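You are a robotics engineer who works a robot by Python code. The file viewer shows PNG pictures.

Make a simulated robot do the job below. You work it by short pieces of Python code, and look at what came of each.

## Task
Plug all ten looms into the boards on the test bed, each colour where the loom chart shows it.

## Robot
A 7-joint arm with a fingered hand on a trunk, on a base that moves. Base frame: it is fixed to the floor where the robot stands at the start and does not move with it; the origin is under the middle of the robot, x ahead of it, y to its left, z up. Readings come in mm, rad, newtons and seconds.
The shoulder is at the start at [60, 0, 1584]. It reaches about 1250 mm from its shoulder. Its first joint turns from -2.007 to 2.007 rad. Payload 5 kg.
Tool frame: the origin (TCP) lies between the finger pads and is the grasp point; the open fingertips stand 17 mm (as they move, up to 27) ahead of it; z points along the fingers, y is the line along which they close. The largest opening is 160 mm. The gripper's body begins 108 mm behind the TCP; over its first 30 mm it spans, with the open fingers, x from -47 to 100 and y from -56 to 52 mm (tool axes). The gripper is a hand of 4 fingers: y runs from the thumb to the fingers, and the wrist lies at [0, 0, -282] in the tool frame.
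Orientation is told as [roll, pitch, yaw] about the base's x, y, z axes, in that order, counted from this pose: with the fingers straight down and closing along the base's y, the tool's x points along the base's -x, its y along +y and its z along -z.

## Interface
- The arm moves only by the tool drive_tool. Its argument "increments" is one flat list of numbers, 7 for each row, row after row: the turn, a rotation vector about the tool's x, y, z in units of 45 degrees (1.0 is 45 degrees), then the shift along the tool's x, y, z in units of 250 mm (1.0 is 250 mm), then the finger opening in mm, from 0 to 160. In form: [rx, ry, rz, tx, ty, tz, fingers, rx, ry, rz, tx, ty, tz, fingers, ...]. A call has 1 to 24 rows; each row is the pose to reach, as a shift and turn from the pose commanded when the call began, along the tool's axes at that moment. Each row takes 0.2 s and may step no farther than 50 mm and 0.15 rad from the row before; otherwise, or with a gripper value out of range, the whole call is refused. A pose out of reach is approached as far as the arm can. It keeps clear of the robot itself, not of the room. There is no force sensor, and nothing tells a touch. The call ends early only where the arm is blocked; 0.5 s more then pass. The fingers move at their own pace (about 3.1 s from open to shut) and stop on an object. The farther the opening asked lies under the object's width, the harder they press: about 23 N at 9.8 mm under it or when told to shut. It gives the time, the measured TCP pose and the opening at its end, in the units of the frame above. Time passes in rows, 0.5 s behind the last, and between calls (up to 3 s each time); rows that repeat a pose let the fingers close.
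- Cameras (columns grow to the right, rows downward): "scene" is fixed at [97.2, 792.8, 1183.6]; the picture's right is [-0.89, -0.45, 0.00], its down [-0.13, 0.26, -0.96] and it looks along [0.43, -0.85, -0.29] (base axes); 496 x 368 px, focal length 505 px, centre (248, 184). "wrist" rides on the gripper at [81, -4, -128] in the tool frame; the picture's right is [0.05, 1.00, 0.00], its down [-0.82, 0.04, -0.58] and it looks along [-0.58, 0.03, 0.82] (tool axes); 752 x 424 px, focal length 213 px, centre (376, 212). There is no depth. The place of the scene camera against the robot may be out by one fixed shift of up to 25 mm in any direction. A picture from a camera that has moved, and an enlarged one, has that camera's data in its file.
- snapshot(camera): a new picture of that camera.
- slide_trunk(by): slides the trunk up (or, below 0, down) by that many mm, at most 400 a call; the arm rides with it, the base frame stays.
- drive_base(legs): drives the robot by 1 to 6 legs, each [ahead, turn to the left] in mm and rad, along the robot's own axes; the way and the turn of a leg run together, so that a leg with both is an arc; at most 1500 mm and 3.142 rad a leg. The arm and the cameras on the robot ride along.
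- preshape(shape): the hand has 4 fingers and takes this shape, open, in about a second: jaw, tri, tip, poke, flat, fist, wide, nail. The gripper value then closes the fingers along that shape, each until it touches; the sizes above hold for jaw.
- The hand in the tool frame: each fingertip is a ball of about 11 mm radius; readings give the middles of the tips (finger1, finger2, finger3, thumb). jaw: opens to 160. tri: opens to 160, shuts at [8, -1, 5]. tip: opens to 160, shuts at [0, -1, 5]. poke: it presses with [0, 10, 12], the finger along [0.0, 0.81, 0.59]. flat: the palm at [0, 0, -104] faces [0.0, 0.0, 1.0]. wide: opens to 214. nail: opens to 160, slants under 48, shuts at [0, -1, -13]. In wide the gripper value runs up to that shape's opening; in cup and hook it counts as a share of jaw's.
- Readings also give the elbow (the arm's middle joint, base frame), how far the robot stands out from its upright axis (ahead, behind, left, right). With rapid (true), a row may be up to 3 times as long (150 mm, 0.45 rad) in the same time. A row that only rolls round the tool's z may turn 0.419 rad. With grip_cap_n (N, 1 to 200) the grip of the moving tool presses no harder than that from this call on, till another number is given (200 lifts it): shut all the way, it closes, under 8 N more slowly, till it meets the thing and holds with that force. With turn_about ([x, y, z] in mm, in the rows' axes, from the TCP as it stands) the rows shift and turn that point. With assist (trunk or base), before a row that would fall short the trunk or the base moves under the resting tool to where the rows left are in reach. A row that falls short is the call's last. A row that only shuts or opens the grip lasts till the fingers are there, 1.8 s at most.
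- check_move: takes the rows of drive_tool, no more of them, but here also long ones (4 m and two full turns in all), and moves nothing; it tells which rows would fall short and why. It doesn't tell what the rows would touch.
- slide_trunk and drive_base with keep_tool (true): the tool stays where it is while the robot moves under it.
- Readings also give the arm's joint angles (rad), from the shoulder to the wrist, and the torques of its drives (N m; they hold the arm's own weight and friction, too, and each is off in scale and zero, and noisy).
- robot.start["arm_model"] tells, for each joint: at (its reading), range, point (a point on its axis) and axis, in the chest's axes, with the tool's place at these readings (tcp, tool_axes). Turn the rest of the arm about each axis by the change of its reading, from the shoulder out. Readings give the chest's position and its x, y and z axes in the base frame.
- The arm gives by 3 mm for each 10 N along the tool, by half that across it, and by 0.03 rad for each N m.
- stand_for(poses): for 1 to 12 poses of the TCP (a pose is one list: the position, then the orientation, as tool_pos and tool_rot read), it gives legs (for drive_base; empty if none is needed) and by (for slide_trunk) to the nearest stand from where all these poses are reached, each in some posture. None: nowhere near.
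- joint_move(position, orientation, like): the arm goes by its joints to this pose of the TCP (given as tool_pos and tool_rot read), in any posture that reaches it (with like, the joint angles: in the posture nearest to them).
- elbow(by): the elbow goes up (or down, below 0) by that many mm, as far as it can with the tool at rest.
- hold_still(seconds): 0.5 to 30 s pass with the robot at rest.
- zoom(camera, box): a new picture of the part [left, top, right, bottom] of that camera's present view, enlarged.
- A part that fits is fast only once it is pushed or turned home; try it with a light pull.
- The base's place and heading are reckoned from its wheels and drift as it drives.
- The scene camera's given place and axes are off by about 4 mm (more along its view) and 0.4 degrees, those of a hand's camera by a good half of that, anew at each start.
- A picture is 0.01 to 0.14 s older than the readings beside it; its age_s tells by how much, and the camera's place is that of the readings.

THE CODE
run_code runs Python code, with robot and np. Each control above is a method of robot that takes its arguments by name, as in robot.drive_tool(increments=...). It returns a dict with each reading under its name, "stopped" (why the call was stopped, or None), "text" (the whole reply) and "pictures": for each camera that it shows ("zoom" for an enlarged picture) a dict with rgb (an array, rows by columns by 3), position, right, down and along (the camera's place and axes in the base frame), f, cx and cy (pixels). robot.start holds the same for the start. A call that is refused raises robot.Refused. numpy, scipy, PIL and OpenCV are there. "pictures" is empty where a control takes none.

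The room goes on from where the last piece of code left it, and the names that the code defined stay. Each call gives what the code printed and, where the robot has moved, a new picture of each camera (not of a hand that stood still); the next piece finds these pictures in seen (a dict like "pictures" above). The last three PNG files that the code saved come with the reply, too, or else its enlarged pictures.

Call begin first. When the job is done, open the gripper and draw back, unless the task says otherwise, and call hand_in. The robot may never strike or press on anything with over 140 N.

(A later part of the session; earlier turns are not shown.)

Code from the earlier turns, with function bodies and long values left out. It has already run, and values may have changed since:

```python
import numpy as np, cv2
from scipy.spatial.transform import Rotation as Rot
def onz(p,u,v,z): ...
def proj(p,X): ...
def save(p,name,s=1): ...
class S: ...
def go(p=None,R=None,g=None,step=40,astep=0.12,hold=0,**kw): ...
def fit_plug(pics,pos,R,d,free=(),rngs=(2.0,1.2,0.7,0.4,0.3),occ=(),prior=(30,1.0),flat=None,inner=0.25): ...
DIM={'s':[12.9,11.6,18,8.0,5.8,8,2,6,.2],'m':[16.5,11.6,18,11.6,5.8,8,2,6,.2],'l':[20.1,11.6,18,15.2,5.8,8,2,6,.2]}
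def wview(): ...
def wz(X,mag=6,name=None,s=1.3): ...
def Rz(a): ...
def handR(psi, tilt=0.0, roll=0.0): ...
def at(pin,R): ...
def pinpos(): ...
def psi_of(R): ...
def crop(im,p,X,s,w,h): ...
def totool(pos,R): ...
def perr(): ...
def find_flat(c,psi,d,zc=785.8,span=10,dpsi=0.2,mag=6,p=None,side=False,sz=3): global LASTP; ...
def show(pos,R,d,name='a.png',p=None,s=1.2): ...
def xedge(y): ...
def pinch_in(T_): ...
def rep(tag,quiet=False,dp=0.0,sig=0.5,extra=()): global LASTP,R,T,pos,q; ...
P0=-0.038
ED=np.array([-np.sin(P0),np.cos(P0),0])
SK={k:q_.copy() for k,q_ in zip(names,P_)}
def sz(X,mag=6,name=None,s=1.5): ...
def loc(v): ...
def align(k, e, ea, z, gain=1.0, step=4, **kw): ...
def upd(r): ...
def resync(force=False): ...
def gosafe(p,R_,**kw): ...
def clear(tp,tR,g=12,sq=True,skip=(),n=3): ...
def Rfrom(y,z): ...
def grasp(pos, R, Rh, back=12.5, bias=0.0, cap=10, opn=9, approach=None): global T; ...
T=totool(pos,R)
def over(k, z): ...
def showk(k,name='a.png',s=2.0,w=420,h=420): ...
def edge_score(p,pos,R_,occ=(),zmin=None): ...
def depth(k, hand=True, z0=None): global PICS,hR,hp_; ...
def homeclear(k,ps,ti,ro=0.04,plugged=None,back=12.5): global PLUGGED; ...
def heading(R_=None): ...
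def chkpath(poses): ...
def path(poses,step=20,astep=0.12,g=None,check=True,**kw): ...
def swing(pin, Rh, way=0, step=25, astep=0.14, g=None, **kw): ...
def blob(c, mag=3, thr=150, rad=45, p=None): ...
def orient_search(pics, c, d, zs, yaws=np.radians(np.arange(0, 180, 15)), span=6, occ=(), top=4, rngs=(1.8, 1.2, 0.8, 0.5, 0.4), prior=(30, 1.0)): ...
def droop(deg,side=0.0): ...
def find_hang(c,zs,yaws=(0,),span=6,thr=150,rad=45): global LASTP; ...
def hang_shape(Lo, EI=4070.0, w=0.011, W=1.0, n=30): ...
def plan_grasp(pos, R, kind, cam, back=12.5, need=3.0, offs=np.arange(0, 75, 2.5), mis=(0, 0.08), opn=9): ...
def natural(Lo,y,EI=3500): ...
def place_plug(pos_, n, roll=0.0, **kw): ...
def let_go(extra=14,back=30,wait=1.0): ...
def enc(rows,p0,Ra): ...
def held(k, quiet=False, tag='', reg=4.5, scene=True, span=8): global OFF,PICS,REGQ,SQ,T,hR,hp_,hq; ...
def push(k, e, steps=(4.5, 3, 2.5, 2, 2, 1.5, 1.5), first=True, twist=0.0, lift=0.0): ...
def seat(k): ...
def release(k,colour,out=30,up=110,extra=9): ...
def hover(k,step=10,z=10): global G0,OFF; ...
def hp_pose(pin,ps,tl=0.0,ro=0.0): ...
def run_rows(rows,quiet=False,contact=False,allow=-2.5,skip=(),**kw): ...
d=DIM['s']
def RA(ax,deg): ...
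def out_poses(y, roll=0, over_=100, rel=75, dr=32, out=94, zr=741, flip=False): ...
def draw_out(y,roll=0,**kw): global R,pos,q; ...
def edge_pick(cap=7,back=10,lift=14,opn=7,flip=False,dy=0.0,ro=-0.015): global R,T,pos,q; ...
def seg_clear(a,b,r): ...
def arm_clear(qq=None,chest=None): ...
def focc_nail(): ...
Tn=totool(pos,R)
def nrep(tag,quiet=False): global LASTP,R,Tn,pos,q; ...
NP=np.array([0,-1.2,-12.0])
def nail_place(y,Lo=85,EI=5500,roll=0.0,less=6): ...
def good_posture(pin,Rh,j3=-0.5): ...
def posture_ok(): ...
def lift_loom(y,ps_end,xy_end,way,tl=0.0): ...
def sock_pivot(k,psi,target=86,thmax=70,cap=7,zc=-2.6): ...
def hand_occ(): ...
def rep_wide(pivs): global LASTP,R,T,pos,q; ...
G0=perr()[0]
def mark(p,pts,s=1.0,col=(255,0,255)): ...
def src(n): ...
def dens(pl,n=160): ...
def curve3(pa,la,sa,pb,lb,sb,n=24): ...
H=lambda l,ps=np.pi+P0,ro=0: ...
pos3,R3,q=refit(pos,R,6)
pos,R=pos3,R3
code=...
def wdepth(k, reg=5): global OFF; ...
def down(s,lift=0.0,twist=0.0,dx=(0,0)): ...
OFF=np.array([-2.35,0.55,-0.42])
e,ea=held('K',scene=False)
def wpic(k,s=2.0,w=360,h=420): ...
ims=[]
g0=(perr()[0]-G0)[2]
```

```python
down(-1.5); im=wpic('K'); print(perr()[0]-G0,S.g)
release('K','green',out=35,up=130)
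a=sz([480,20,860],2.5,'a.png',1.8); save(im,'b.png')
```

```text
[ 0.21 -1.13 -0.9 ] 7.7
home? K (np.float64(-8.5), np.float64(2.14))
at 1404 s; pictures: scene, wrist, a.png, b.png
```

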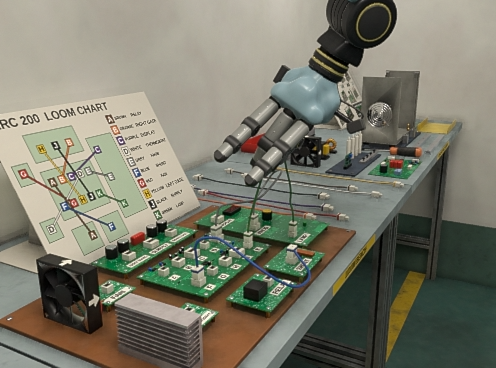

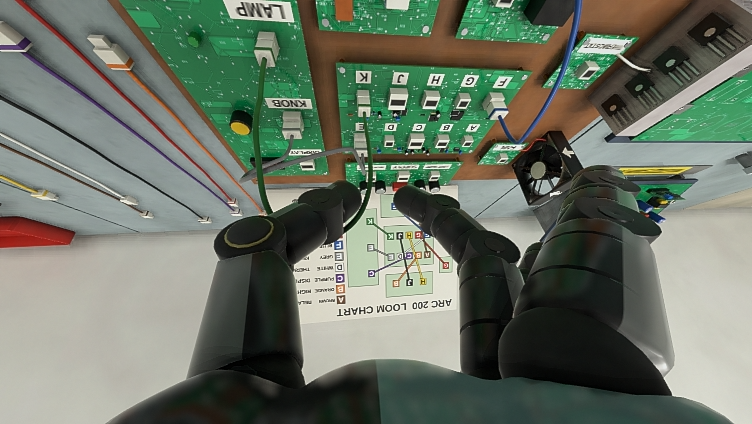

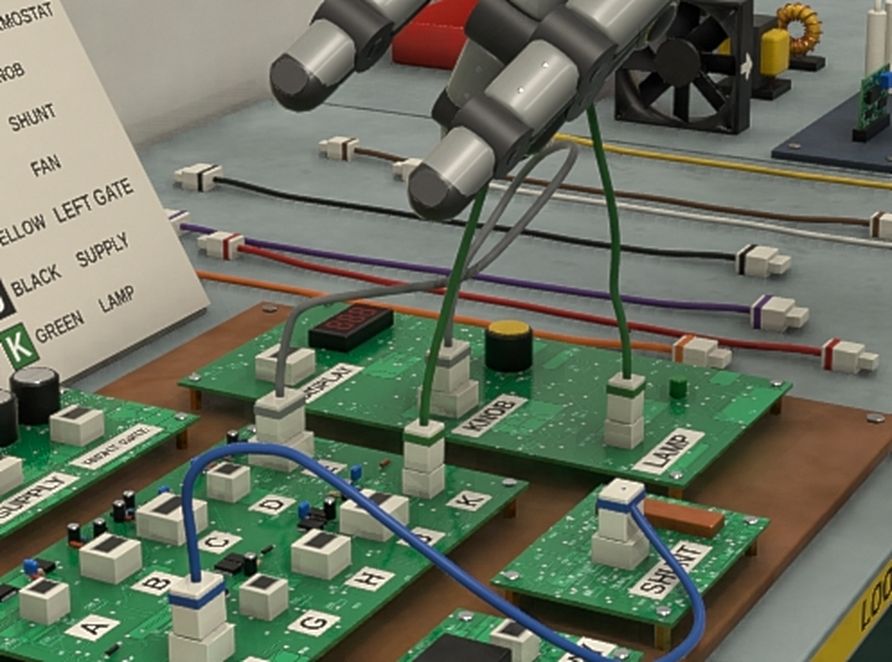

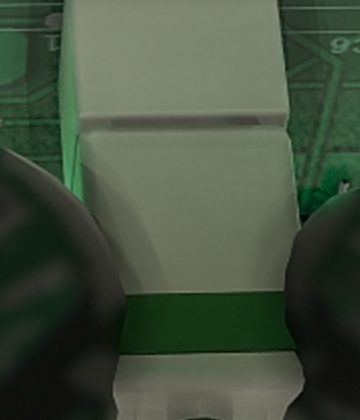

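```python
path([(at([385,47,985],H(22)),H(22)),(at([390,20,1050],H(10)),H(10))],step=15)
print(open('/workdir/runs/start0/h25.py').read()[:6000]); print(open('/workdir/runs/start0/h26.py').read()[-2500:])
a=sz([480,20,880],2,'a.png',1.8)
```

```text
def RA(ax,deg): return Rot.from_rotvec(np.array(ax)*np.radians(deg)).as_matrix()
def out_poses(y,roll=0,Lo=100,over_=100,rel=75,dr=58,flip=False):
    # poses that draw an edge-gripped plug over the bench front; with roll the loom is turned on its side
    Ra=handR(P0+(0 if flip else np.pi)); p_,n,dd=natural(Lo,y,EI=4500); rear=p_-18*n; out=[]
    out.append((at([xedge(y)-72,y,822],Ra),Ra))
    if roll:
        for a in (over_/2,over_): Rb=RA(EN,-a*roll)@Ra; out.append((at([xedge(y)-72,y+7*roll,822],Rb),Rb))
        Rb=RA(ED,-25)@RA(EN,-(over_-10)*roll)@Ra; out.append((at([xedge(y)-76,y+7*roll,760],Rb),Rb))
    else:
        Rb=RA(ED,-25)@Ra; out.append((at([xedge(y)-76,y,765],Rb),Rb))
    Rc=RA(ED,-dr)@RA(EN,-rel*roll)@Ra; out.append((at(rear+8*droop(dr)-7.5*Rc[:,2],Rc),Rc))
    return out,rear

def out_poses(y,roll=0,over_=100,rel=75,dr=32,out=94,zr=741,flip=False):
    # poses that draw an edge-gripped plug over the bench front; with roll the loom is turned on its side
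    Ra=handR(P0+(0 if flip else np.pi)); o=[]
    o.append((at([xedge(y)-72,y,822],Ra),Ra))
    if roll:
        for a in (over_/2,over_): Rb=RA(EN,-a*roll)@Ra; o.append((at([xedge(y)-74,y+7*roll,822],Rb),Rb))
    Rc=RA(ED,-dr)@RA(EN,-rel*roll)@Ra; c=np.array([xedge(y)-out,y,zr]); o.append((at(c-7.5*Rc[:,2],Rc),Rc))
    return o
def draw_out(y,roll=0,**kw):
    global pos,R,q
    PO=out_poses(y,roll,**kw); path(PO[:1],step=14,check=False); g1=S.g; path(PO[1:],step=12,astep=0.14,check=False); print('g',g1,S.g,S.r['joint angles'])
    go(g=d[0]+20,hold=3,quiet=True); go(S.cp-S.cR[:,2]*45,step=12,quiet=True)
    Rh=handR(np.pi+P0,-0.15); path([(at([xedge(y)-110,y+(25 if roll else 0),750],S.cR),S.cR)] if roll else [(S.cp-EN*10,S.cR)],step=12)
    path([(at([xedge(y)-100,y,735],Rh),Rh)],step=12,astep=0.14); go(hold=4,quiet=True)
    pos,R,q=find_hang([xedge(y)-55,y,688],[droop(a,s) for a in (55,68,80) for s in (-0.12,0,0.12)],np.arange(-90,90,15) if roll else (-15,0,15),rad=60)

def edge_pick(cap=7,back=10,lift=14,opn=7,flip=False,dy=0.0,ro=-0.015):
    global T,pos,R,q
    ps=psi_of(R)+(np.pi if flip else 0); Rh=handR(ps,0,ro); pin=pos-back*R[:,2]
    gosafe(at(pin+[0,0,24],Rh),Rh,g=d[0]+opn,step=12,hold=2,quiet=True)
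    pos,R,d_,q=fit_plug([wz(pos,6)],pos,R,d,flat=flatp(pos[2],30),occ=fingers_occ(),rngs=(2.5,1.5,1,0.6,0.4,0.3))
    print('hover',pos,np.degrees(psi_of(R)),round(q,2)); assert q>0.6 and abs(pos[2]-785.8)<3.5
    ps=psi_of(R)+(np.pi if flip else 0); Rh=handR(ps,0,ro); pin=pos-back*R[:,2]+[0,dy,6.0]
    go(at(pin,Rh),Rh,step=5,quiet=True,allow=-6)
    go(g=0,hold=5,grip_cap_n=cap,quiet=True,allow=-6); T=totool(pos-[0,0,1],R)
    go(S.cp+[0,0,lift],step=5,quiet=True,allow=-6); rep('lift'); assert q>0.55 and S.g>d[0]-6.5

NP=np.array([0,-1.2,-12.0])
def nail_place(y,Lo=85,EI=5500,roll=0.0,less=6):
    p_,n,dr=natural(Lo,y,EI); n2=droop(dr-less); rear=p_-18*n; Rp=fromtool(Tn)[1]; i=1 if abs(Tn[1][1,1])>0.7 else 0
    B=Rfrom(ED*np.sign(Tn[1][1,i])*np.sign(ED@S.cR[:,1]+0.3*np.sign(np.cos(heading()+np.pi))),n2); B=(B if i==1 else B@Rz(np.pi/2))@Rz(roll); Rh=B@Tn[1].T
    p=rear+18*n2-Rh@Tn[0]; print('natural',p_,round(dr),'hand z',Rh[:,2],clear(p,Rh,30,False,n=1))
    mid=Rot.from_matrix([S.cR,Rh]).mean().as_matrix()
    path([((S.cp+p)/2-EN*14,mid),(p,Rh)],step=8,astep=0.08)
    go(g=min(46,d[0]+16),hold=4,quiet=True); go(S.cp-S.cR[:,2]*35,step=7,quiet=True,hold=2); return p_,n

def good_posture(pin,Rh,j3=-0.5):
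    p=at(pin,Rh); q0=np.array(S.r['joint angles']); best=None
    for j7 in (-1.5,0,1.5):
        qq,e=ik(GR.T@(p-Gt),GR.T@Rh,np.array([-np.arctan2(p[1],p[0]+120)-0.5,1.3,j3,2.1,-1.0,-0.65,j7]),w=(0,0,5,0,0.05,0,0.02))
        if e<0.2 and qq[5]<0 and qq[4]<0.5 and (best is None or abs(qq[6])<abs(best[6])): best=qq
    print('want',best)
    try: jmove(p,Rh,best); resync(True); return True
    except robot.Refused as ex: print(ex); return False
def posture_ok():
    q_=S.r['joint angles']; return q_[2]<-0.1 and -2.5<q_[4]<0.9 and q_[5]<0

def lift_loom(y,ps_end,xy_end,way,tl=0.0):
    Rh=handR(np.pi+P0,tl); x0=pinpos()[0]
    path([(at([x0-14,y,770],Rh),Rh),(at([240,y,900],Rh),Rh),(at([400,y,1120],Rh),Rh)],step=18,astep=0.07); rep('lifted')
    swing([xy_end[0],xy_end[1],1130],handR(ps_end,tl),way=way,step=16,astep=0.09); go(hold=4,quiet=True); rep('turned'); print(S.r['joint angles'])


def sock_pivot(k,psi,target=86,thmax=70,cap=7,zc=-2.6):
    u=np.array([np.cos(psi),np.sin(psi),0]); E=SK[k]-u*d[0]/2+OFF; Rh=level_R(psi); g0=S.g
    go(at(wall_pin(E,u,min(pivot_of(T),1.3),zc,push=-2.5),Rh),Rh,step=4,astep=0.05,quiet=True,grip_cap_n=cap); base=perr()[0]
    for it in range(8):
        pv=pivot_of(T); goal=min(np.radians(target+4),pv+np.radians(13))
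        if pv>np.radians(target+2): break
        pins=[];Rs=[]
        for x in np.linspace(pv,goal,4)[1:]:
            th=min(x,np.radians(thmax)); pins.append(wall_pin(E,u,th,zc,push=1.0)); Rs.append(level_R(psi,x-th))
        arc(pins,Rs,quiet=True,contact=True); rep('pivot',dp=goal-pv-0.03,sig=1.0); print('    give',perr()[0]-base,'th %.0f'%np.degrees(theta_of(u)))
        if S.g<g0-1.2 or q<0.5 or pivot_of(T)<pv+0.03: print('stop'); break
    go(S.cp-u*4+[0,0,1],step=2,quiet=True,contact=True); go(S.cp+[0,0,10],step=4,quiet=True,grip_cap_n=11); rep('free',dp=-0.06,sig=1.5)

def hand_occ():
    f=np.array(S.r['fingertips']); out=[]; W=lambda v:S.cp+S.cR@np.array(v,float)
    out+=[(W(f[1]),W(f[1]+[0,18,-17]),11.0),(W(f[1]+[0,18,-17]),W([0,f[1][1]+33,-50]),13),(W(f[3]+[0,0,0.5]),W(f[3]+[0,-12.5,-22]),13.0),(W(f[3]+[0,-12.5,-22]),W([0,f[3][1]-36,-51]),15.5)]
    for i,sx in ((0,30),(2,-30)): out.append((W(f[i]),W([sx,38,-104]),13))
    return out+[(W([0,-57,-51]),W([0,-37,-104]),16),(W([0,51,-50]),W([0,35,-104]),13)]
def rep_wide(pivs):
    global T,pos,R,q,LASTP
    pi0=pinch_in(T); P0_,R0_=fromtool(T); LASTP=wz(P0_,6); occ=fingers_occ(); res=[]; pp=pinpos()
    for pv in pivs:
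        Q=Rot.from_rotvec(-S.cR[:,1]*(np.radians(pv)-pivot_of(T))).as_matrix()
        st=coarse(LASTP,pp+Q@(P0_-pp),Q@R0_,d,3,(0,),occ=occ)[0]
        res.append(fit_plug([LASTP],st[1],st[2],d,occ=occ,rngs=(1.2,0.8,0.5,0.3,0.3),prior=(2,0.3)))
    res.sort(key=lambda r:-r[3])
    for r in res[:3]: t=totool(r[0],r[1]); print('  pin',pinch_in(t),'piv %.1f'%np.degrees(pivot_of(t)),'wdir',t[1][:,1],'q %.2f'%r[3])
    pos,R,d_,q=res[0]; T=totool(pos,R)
at 1407 s; pictures: scene, wrist, a.png
```

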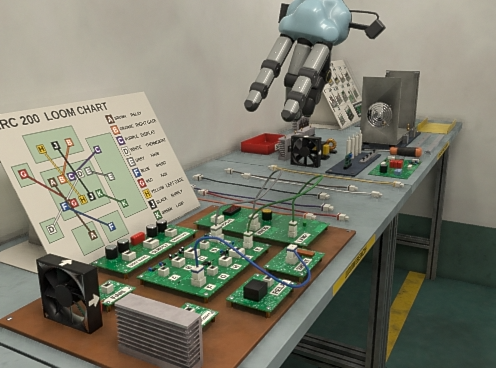

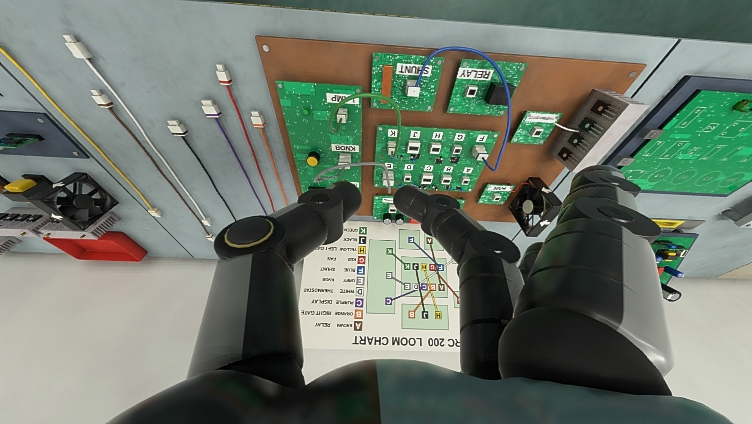

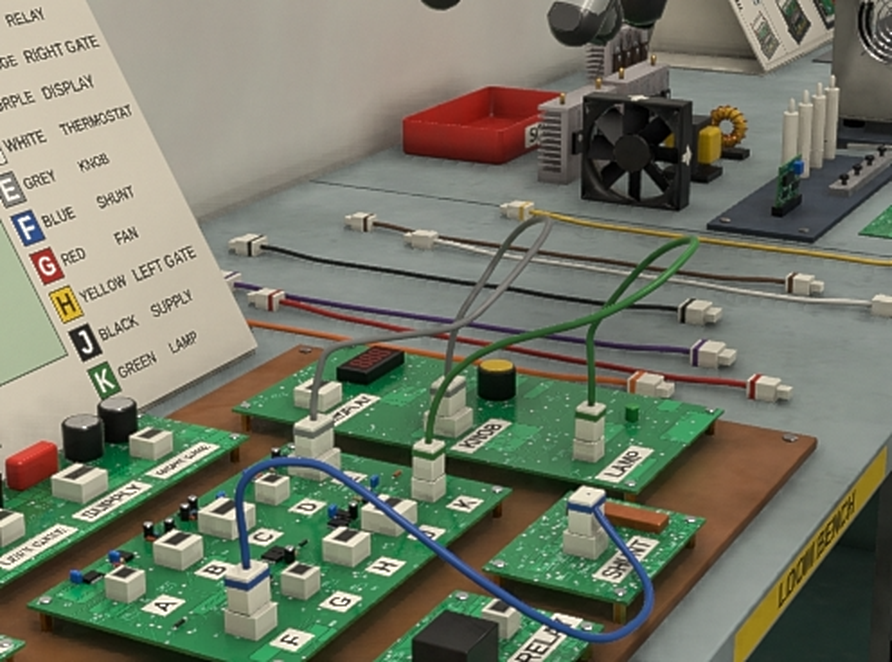

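```python
code='''
def atn(pin,R_): return np.array(pin,float)-R_@NP
def nail_hover(c,flip,ro=0.04,back=9.5,h=40,side=False):
    global pos,R,q
    Rh=handR(np.pi+P0+(np.pi if flip else 0),0,ro); zc=780+(d[0] if side else d[1])/2; wd=d[1] if side else d[0]
    gosafe(atn([c[0]+back,c[1],791+h],Rh),Rh,g=wd+10,step=20,hold=2,quiet=True,allow=-30)
    X=blob([c[0]+5,c[1],zc],3); X=onz(wview(),*proj(wview(),X),zc+3) if X is not None else np.array([c[0]+5,c[1],zc])
    pos,R,d_,q=find_flat(X[:2]-[5,0],np.pi+P0,d,zc,span=10,dpsi=0.3,side=side); print('flat',pos,'heading %.1f'%np.degrees(psi_of(R)),'q %.2f'%q)
def nail_pick(flip,ro=0.04,back=9.5,h=11.0,cap=4,cap2=8,lift=22,side=False):
    global pos,R,q,Tn
    zc=780+(d[0] if side else d[1])/2; fl=lambda p_,R_:np.r_[(p_[2]-zc)/30,R_[2,0 if side else 1]/0.02,R_[2,2]/0.05]
    for hh in (22,8):
        Rh=handR(psi_of(R)+(np.pi if flip else 0),0,ro); pin=pos-back*R[:,2]
        go(atn([pin[0],pin[1],pos[2]-(zc-780)+h+hh],Rh),Rh,step=6,quiet=True,allow=-30,hold=1)
        r=fit_plug([wz(pos,6)],pos,R,d,flat=fl,occ=focc_nail(),rngs=(2.5,1.5,1,0.6,0.4,0.3)); print('  over',r[0],'%.1f'%np.degrees(psi_of(r[1])),'q %.2f'%r[3])
        if r[3]>0.55 and abs(r[0][2]-zc)<4: pos,R=r[0],r[1]
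        elif hh>10: raise RuntimeError('poor fit')
    Rh=handR(psi_of(R)+(np.pi if flip else 0),0,ro); pin=pos-back*R[:,2]; z0=(pos[2]+zc)/2-(zc-780); g0=perr()[0]
    go(atn([pin[0],pin[1],z0+h],Rh),Rh,step=3,quiet=True,allow=-30); print('  down give',perr()[0]-g0)
    go(g=0,hold=5,grip_cap_n=cap,quiet=True,allow=-30); Tn=totool(pos,R); print('  shut',S.g,S.r['fingertips'],perr()[0]-g0)
    go(S.cp+[0,0,lift],step=7,quiet=True,allow=-30); go(hold=1,grip_cap_n=cap2,quiet=True,allow=-30); nrep('lifted')
'''
open('/workdir/runs/start0/h27.py','a').write(code); exec(code)
d=np.array(DIM['l'],float); k='C'
print(S.r['joint angles'],S.r["joints allow a turn about the tool's z of"])
swing([440,-264,1020],handR(P0),step=25,astep=0.14); print(S.r['joint angles'])
upd(robot.preshape(shape='nail')); S.cg=160; resync()
go(g=d[0]+10,hold=8,quiet=True)
nail_hover((430,-264),True); show(pos,R,d); print(S.r['fingertips'],S.r['joint angles'])
```

```text
[0.065, 0.579, 0.164, 2.33, -1.026, 0.12, -0.485] [5.76, -2.793]
[0.283, 0.773, -0.162, 1.927, 0.253, 0.464, 0.955]
flat [ 420.57 -267.14  783.8 ] heading -179.9 q 0.88
[[29.5, 124.7, -14.9], [0.1, 26.3, -11.6], [-30.0, 124.1, -14.0], [-0.1, -27.8, -14.3]] [0.307, 1.145, -0.106, 1.787, 0.305, 0.204, 0.927]
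at 1422 s; pictures: scene, wrist, a.png
```

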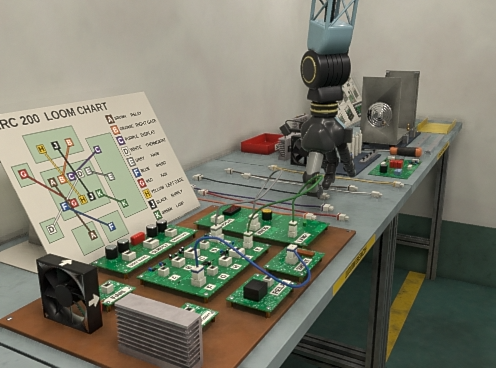

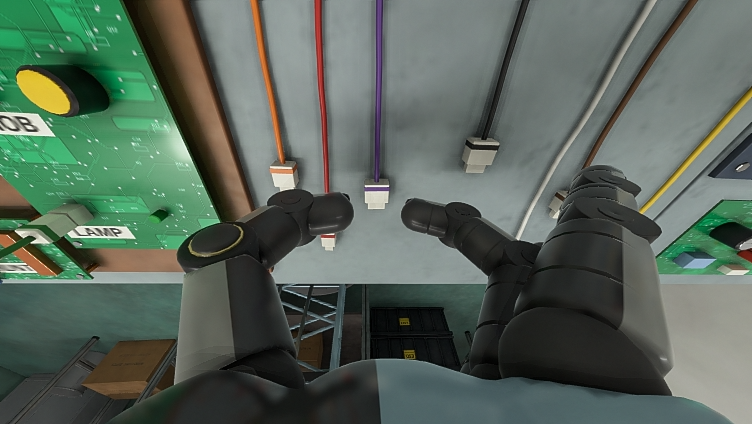

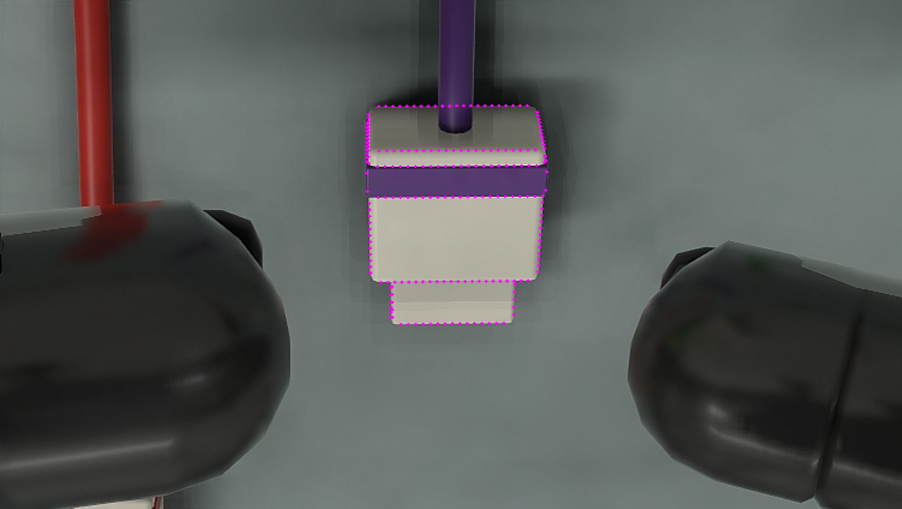

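```python
nail_pick(True); show(pos,R,d)
```

```text
over [ 420.31 -266.27  784.5 ] -179.8 q 0.94
  over [ 420.05 -266.    784.07] -179.6 q 0.89
  down give [ 0.27 -1.21  2.67]
  shut 16.1 [[30.2, 107.9, -2.1], [-0.2, 16.6, -12.4], [-30.0, 114.3, -5.1], [-0.5, -22.5, -14.4]] [ 0.47 -1.21  3.07]
lifted g 13.6 pin [ 7.42 -0.51 -8.6 ] piv -179 q 0.91
at 1429 s; pictures: scene, wrist, a.png
```

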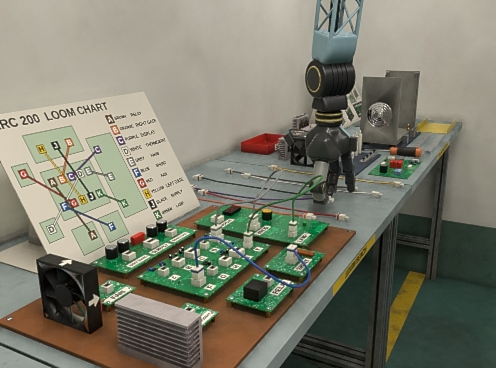

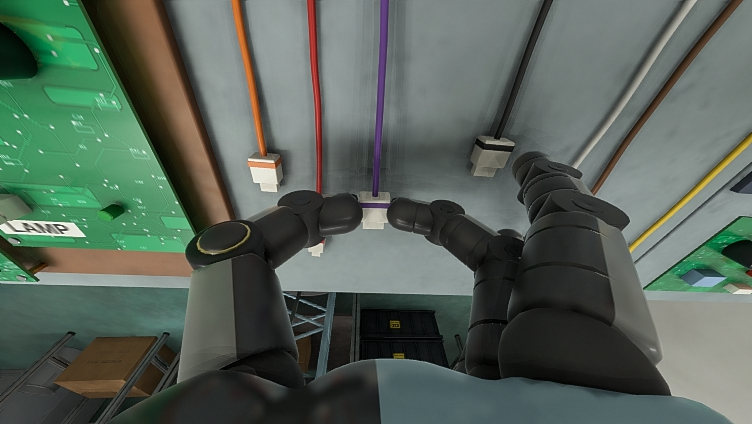

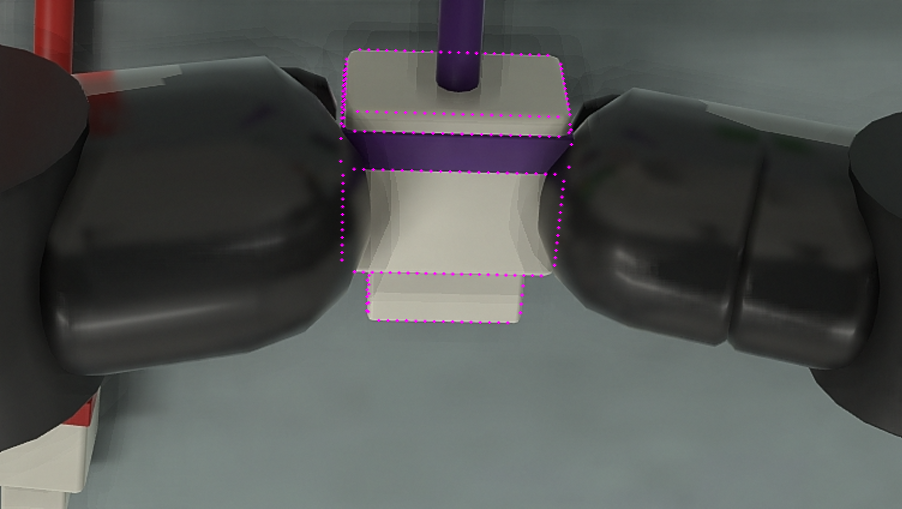

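```python
y=-272; Rh=handR(P0,0,0.04)
path([(atn([xedge(y)-62,y,815],Rh),Rh)],step=12,allow=-30); nrep('drawn'); show(pos,R,d)
p_,n,dr=natural(95,y,5500); print(p_,dr)
B=Rfrom(-ED*np.sign(Tn[1][1,1]),droop(dr-6)); Rq=B@Tn[1].T; pq=p_-18*n+18*droop(dr-6)-Rq@Tn[0]; print(Rq[:,2],clear(pq,Rq,30,False),chkpath([(pq,Rq)]),S.r['joint angles'])
```

```text
drawn g 13.7 pin [ 7.78  0.11 -8.84] piv -179 q 0.83
[ 231.49 -271.72  689.47] 65.84635727433066
[ 0.87 -0.12 -0.48] [(52.9, 'idle+30', 'bench'), (60.2, 'thnail', 'beam'), (135.1, 'th', 'bed')] every row is in reach
fingertips at the last pose, as now bent (base frame): [[246.0, -368.0, 727.0], [226.0, -287.0, 704.0], [218.0, -366.0, 674.0], [228.0, -249.0, 704.0]] [0.606, 1.134, -0.007, 2.173, 0.113, -0.188, 0.853]
at 1433 s; pictures: scene, wrist, a.png
```

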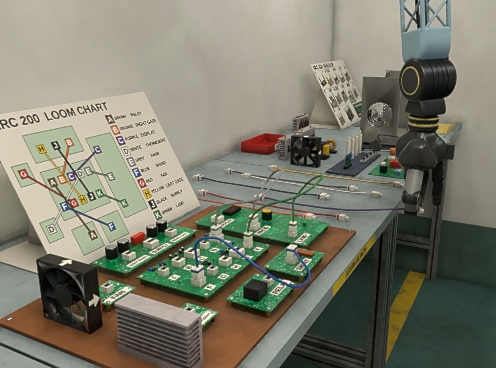

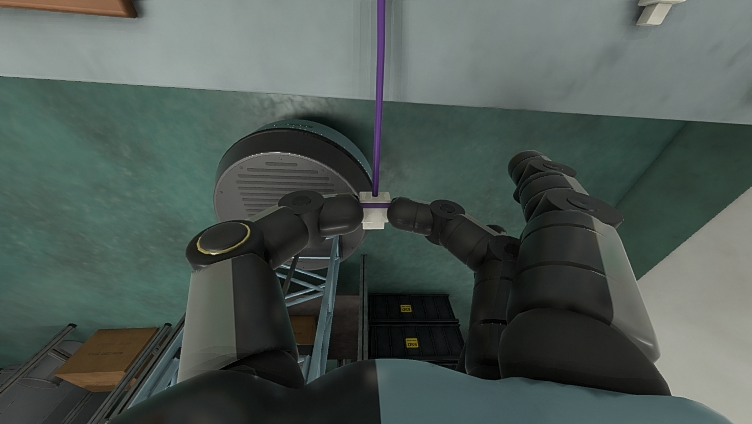

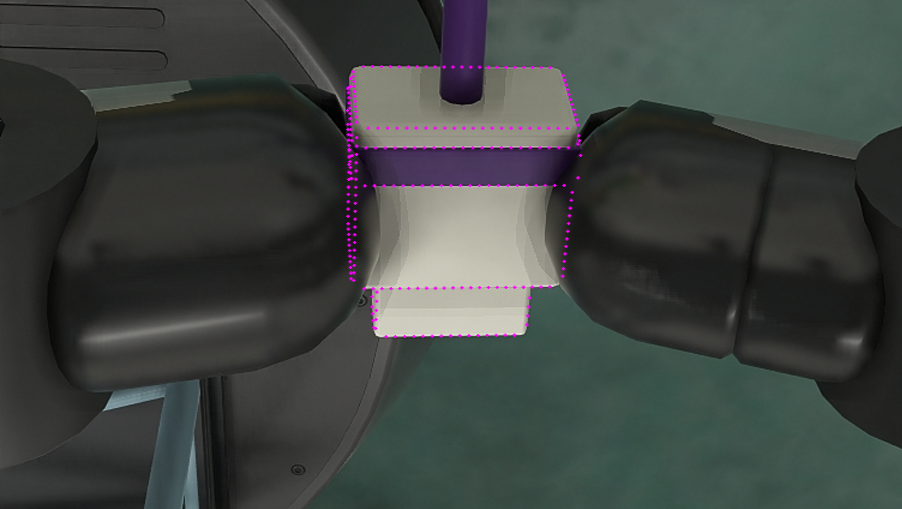

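```python
p_,n=nail_place(y,Lo=95); print(S.r['joint angles'])
pos,R,q=find_hang(p_,[droop(a,s) for a in (55,65,75) for s in (-0.1,0,0.1)],(-12,0,12),rad=50); show(pos,R,d)
```

```text
natural [ 231.49 -271.72  689.47] 66 hand z [ 0.87 -0.12 -0.48] [(52.9, 'idle+30', 'bench')]
[1.382, 1.749, 0.091, 2.033, -0.984, -1.269, 0.843]
hang [ 230.92 -272.55  688.24] nose [-0.4   0.01 -0.92] droop 66 width [0.   1.   0.01] q 0.93 from edge 63
at 1440 s; pictures: scene, wrist, a.png
```

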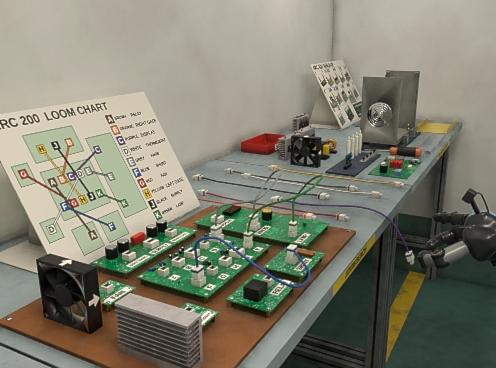

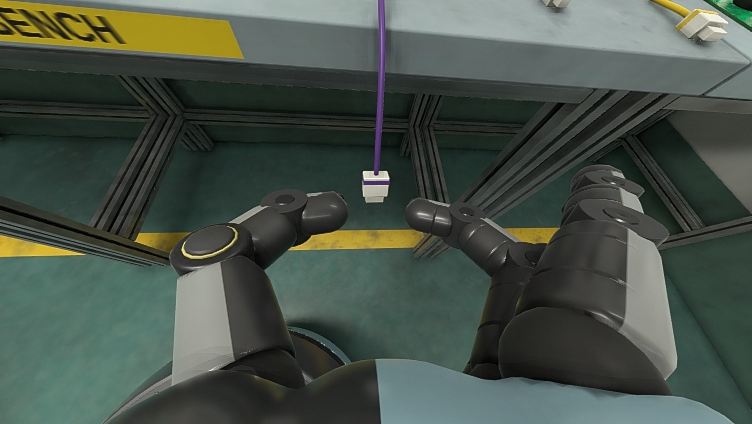

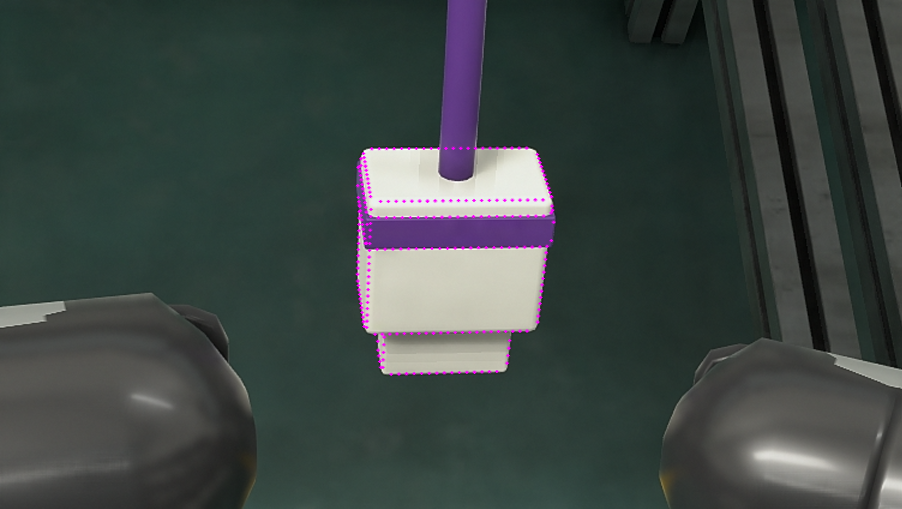

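```python
code='''
def H(l,ps=np.pi+P0,ro=0): return handR(ps,-np.radians(l),ro)
def to_shape(sh,g):
    upd(robot.preshape(shape=sh)); S.cg=160; resync(); go(g=g,hold=8,quiet=True)
def up_from_front(y):
    Ru=handR(heading() if abs(S.cR[2,1])<0.5 else np.pi+P0); mid=Rot.from_matrix([S.cR,Ru]).mean().as_matrix()
    path([(at([xedge(y)-112,y,745],mid),mid),(at([xedge(y)-85,y,830],Ru),Ru),(at([400,y,980],Ru),Ru)],step=22,astep=0.12,allow=-10)
def down_to_view(y,z=725,out=98,l=6):
    path([(at([xedge(y)-50,y,880],H(3)),H(3)),(at([xedge(y)-out+8,y,790],H(3)),H(3)),(at([xedge(y)-out,y,z],H(l)),H(l))],step=22); go(hold=2,quiet=True); print(S.r['joint angles'])
'''
open('/workdir/runs/start0/h27.py','a').write(code); exec(code)
hp=pos.copy(); up_from_front(y); print(S.r['joint angles'])
to_shape('tip',d[0]+9)
swing([400,y,980],H(8),step=25); print(S.r['joint angles'],posture_ok())
```

```text
[0.368, 0.812, -0.101, 1.99, 0.218, 0.353, 1.011]
[-0.098, 0.953, -0.705, 2.084, 1.45, 0.607, 3.016] False
at 1456 s; pictures: scene, wrist
```

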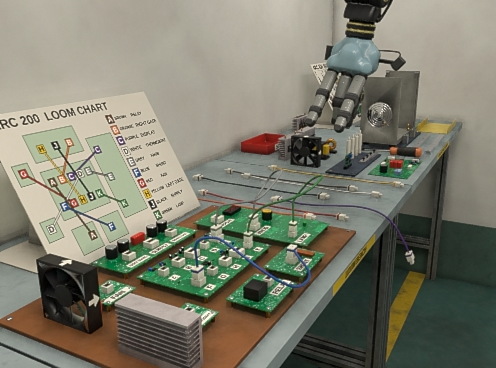

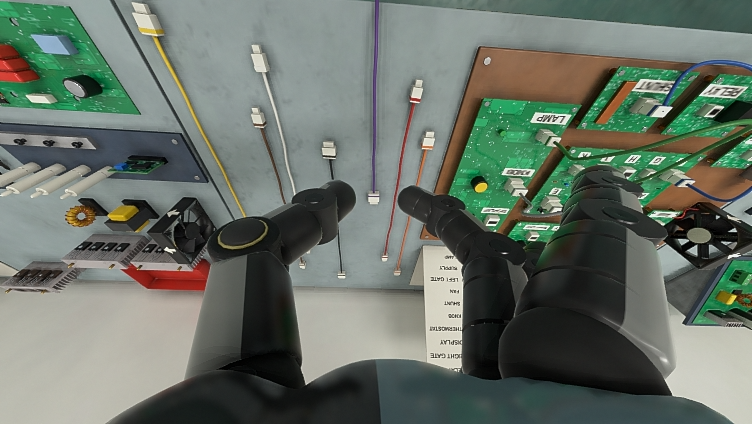

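```python
go(at([420,y,1040],H(12)),H(12),step=25,quiet=True)
print(good_posture([420,y,1040],H(12)))
down_to_view(y)
pos,R,q=find_hang(hp,[droop(a,s) for a in (60,66,72) for s in (0,)],(-8,0,8),rad=40); show(pos,R,d)
Rh=plan_grasp(pos,R,'w',-1,back=13,mis=(0,.08,.15))
for ps in (np.pi,0):
  for tl in (5,10,15,20): print(ps,tl,[homeclear('C',ps,-np.radians(tl),ro,None,13) for ro in (0,0.08)])
```

```text
want [ 0.09  0.74 -0.5   2.1  -1.92 -0.44  0.01]
joint move None [-0.52 -0.27 -0.33] [0.056, 0.752, -0.513, 2.105, -1.883, -0.447, -0.021]
resync [-0.52 -0.27 -0.33] [-2.15 -4.43  0.49]
True
[0.195, 1.429, -0.454, 2.149, -0.798, -0.686, -1.114]
hang [ 232.59 -273.55  690.13] nose [-0.39  0.01 -0.92] droop 67 width [0.01 1.   0.01] q 0.83 from edge 62
plan: off 12.5 mis -0.08 (3.3, 'idle-30', 'bench') heading 184 z [-0.18  0.02 -0.98]
3.141592653589793 5 [(2.1, 'thnail', 'D'), (2.1, 'th', 'D')]
3.141592653589793 10 [(2.0, 'thnail', 'D'), (2.1, 'th', 'D')]
3.141592653589793 15 [(1.9, 'thnail', 'D'), (2.1, 'th', 'D')]
3.141592653589793 20 [(1.9, 'thnail', 'D'), (2.1, 'th', 'D')]
0 5 [(0.4, 'thnail', 'B'), (0.9, 'thnail', 'B')]
0 10 [(0.2, 'thnail', 'B'), (0.9, 'thnail', 'B')]
0 15 [(-1.7, 'idle+30', 'parts2'), (0.9, 'thnail', 'B')]
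0 20 [(-3.4, 'idle+30', 'parts2'), (1.0, 'thnail', 'B')]
at 1470 s; pictures: scene, wrist, a.png
```

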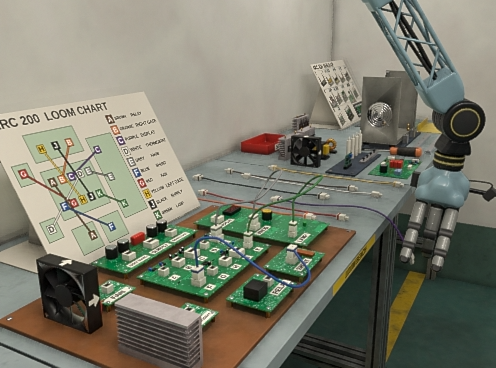

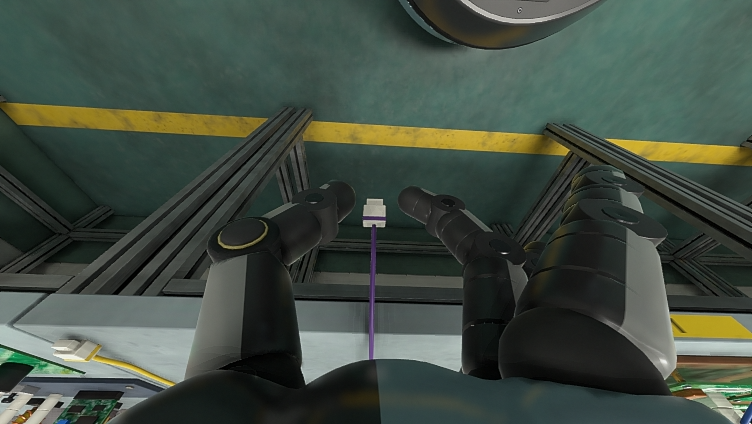

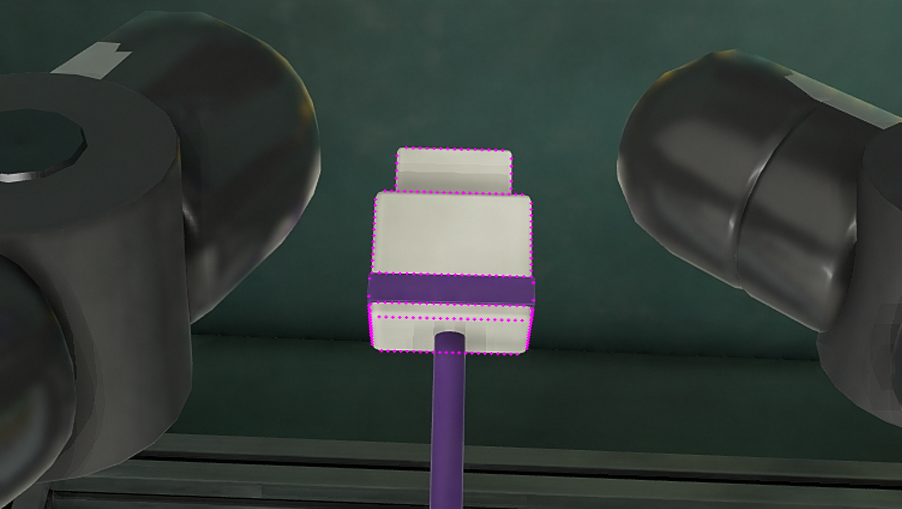

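```python
grasp(pos,R,Rh,back=13,cap=3,opn=6); go(hold=2,grip_cap_n=10,quiet=True); rep('cap10',sig=2.0); show(pos,R,d)
print(S.r["joints allow a turn about the tool's z of"],S.r['joint angles'])
```

```text
clear [(4.2, 'idle-30', 'bench'), (37.1, 'idle-30', 'beam')] [(3.3, 'idle-30', 'bench'), (35.3, 'idle-30', 'beam')]
plug [ 232.66 -273.13  689.35] nose [-0.4   0.01 -0.92] width [0.01 1.   0.  ] q 0.81
around [  0.47   1.36 -12.88] 0.86
around [  0.14   0.03 -13.32] 0.81
closed g 15.9 pin [ -0.27  -1.11 -13.29] piv 77.4 wdir [-0.06  1.   -0.  ] q 0.82 idle [111.7  -3.9] [112.7  -4.7]
cap10 g 16.7 pin [ -0.39  -1.24 -12.54] piv 77.4 wdir [-0.05  1.    0.05] q 0.77 idle [106.7  -1.8] [97.6  3.4]
[3.316, -3.665] [0.258, 1.382, -0.312, 1.904, -1.784, -0.267, -0.248]
at 1477 s; pictures: scene, wrist, a.png
```

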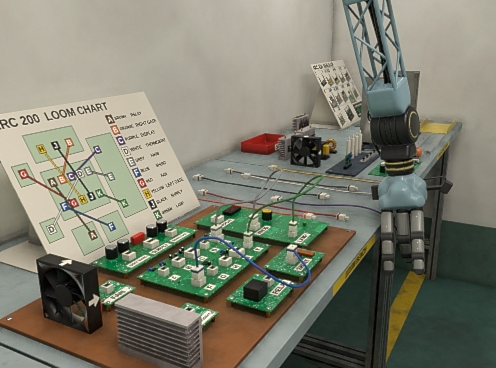

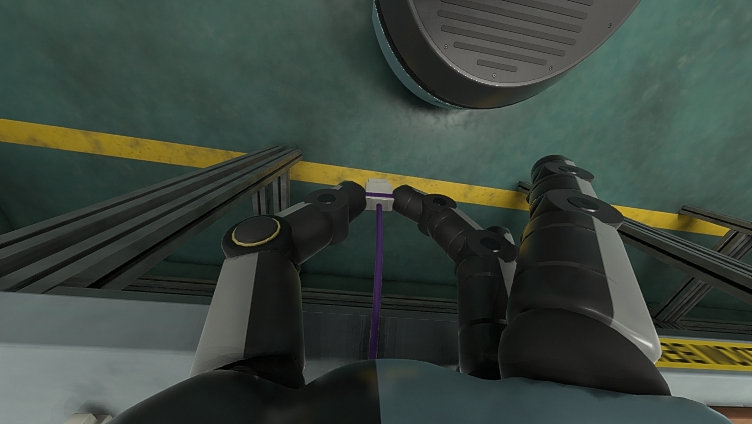

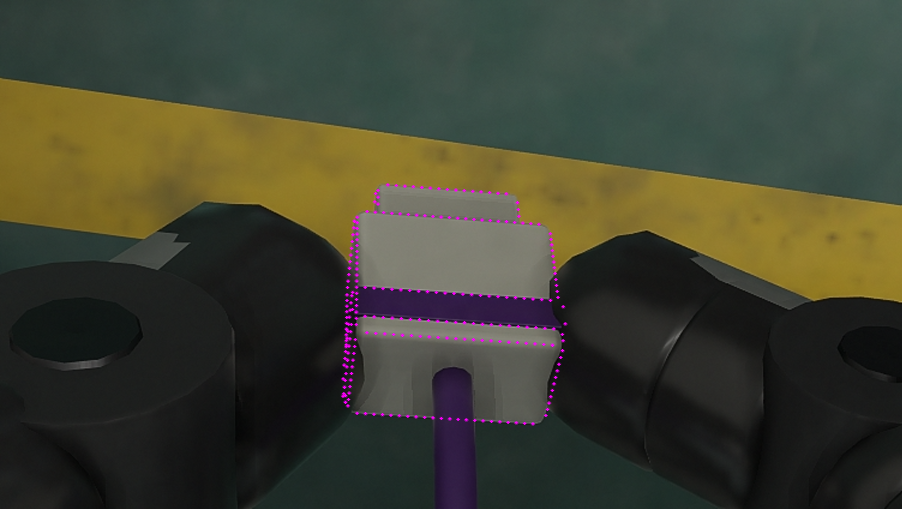

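```python
lift_loom(y,P0,(360,y),0)
a=sz([330,y,1020],1.5,'a.png',1.6)
```

```text
lifted g 16.6 pin [ -0.23  -1.71 -12.75] piv 75.2 wdir [-0.07  0.99  0.08] q 0.65 idle [95.1  4.4] [94.8  3.4]
yaw -3.14: would fall short: row 6 (row 6: joint 7 at its end (1 is at the shoulder); short by 2.0 mm and 0.122 rad; another posture of the arm reaches the last pose; with assist the robot looks for a place from which the rows are in reach)
fingertips at the la
turned g 16.8 pin [ -0.34  -1.46 -12.77] piv 74.2 wdir [-0.07  0.99  0.08] q 0.81 idle [95.1  4.4] [94.8  3.4]
[0.01, 0.578, -0.574, 2.096, -2.616, -0.623, -2.519]
at 1497 s; pictures: scene, wrist, a.png
```

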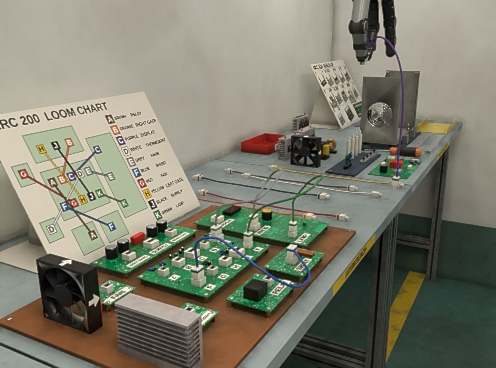

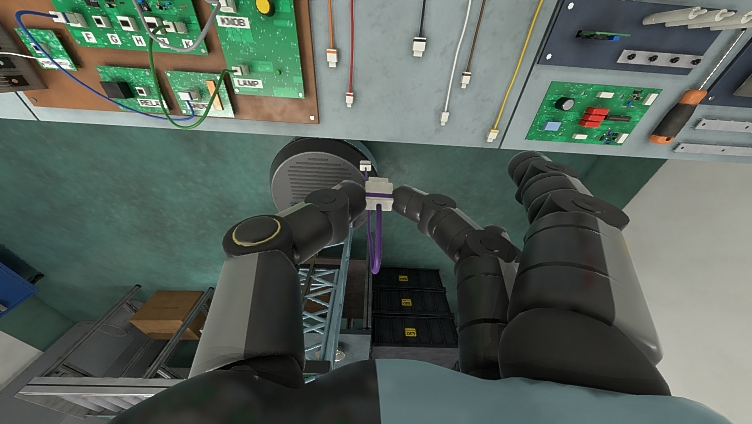

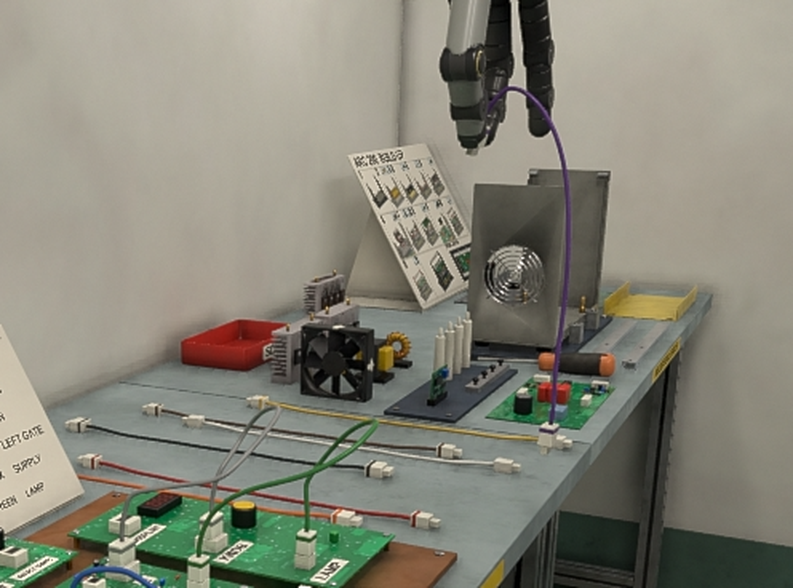

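```python
Rk=over('C',0)[1]; print(Rk[:,2],np.degrees(heading(Rk)))
R1=handR(P0,0)
pp=[(at([335,-200,1130],R1),R1),(at([335,150,1110],R1),R1),(at([335,150,900],R1),R1)]
print(chkpath(pp+[(at([520,148,892],Rk),Rk),over('C',12)]))
path(pp,step=16); go(hold=3,quiet=True); rep('front'); print(S.r['joint angles'])
a=sz([330,150,800],1.5,'a.png',1.6)
```

```text
[-0.27 -0.07 -0.96] 2.8343791799643347
every row is in reach
fingertips at the last pose, as now bent (base frame): [[578.0, 37.0, 844.0], [545.0, 112.0, 846.0], [521.0, 35.0, 861.0], [543.0, 150.0, 846.0]]
front g 16.8 pin [ -0.43  -1.56 -12.83] piv 73.0 wdir [-0.06  1.    0.08] q 0.76 idle [95.1  4.4] [94.8  3.4]
[-0.421, 0.909, -0.075, 2.197, -2.196, -0.079, -2.136]
at 1511 s; pictures: scene, wrist, a.png
```

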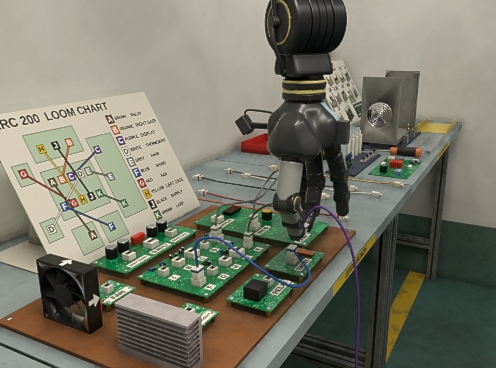

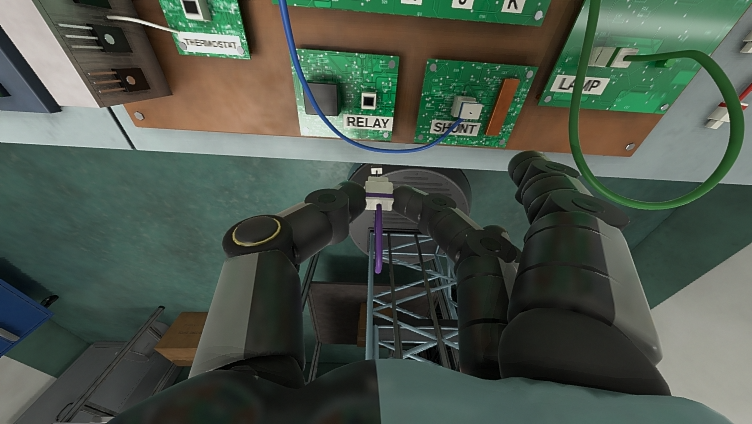

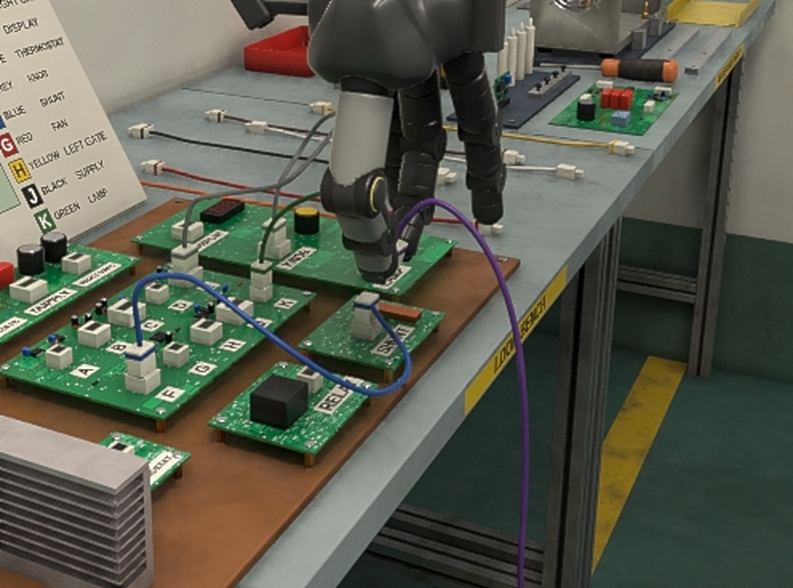

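```python
Rk=over('C',0)[1]; go(hold=1,grip_cap_n=12,quiet=True)
path([(at([500,148,888],Rk),Rk),(at([535,138,872],Rk),Rk)],step=11,astep=0.05); rep('in')
e,ea=hover('C',step=7); showk('C'); b=sz([400,130,800],1.7,'b.png',1.6)
```

```text
in g 15.3 pin [ -0.4   -1.14 -13.1 ] piv 72.8 wdir [-0.04  1.    0.03] q 0.91 idle [95.1  4.4] [94.8  3.4]
clear when home [(-2.8, 'idle+30', 'parts2'), (3.0, 'thnail', 'B'), (5.4, 'idle+30', 'main')]
 tip [ 0.16  1.27 10.16] ang [-0.1  0.2  0. ] q 0.94 reg 47 30 dq 1.80 pin [ -0.38  -1.05 -13.13] piv 73 OFF [-0.29 -1.2  -0.18] g 15.3
 tip [-0.48  0.04  4.97] ang [-0.1  0.1  0.1] q 0.91 reg 25 23 dq 1.56 pin [ -0.31  -1.05 -13.18] piv 73 OFF [ 0.08 -1.29 -0.71] g 15.3
at 1519 s; pictures: scene, wrist, a.png, b.png
```

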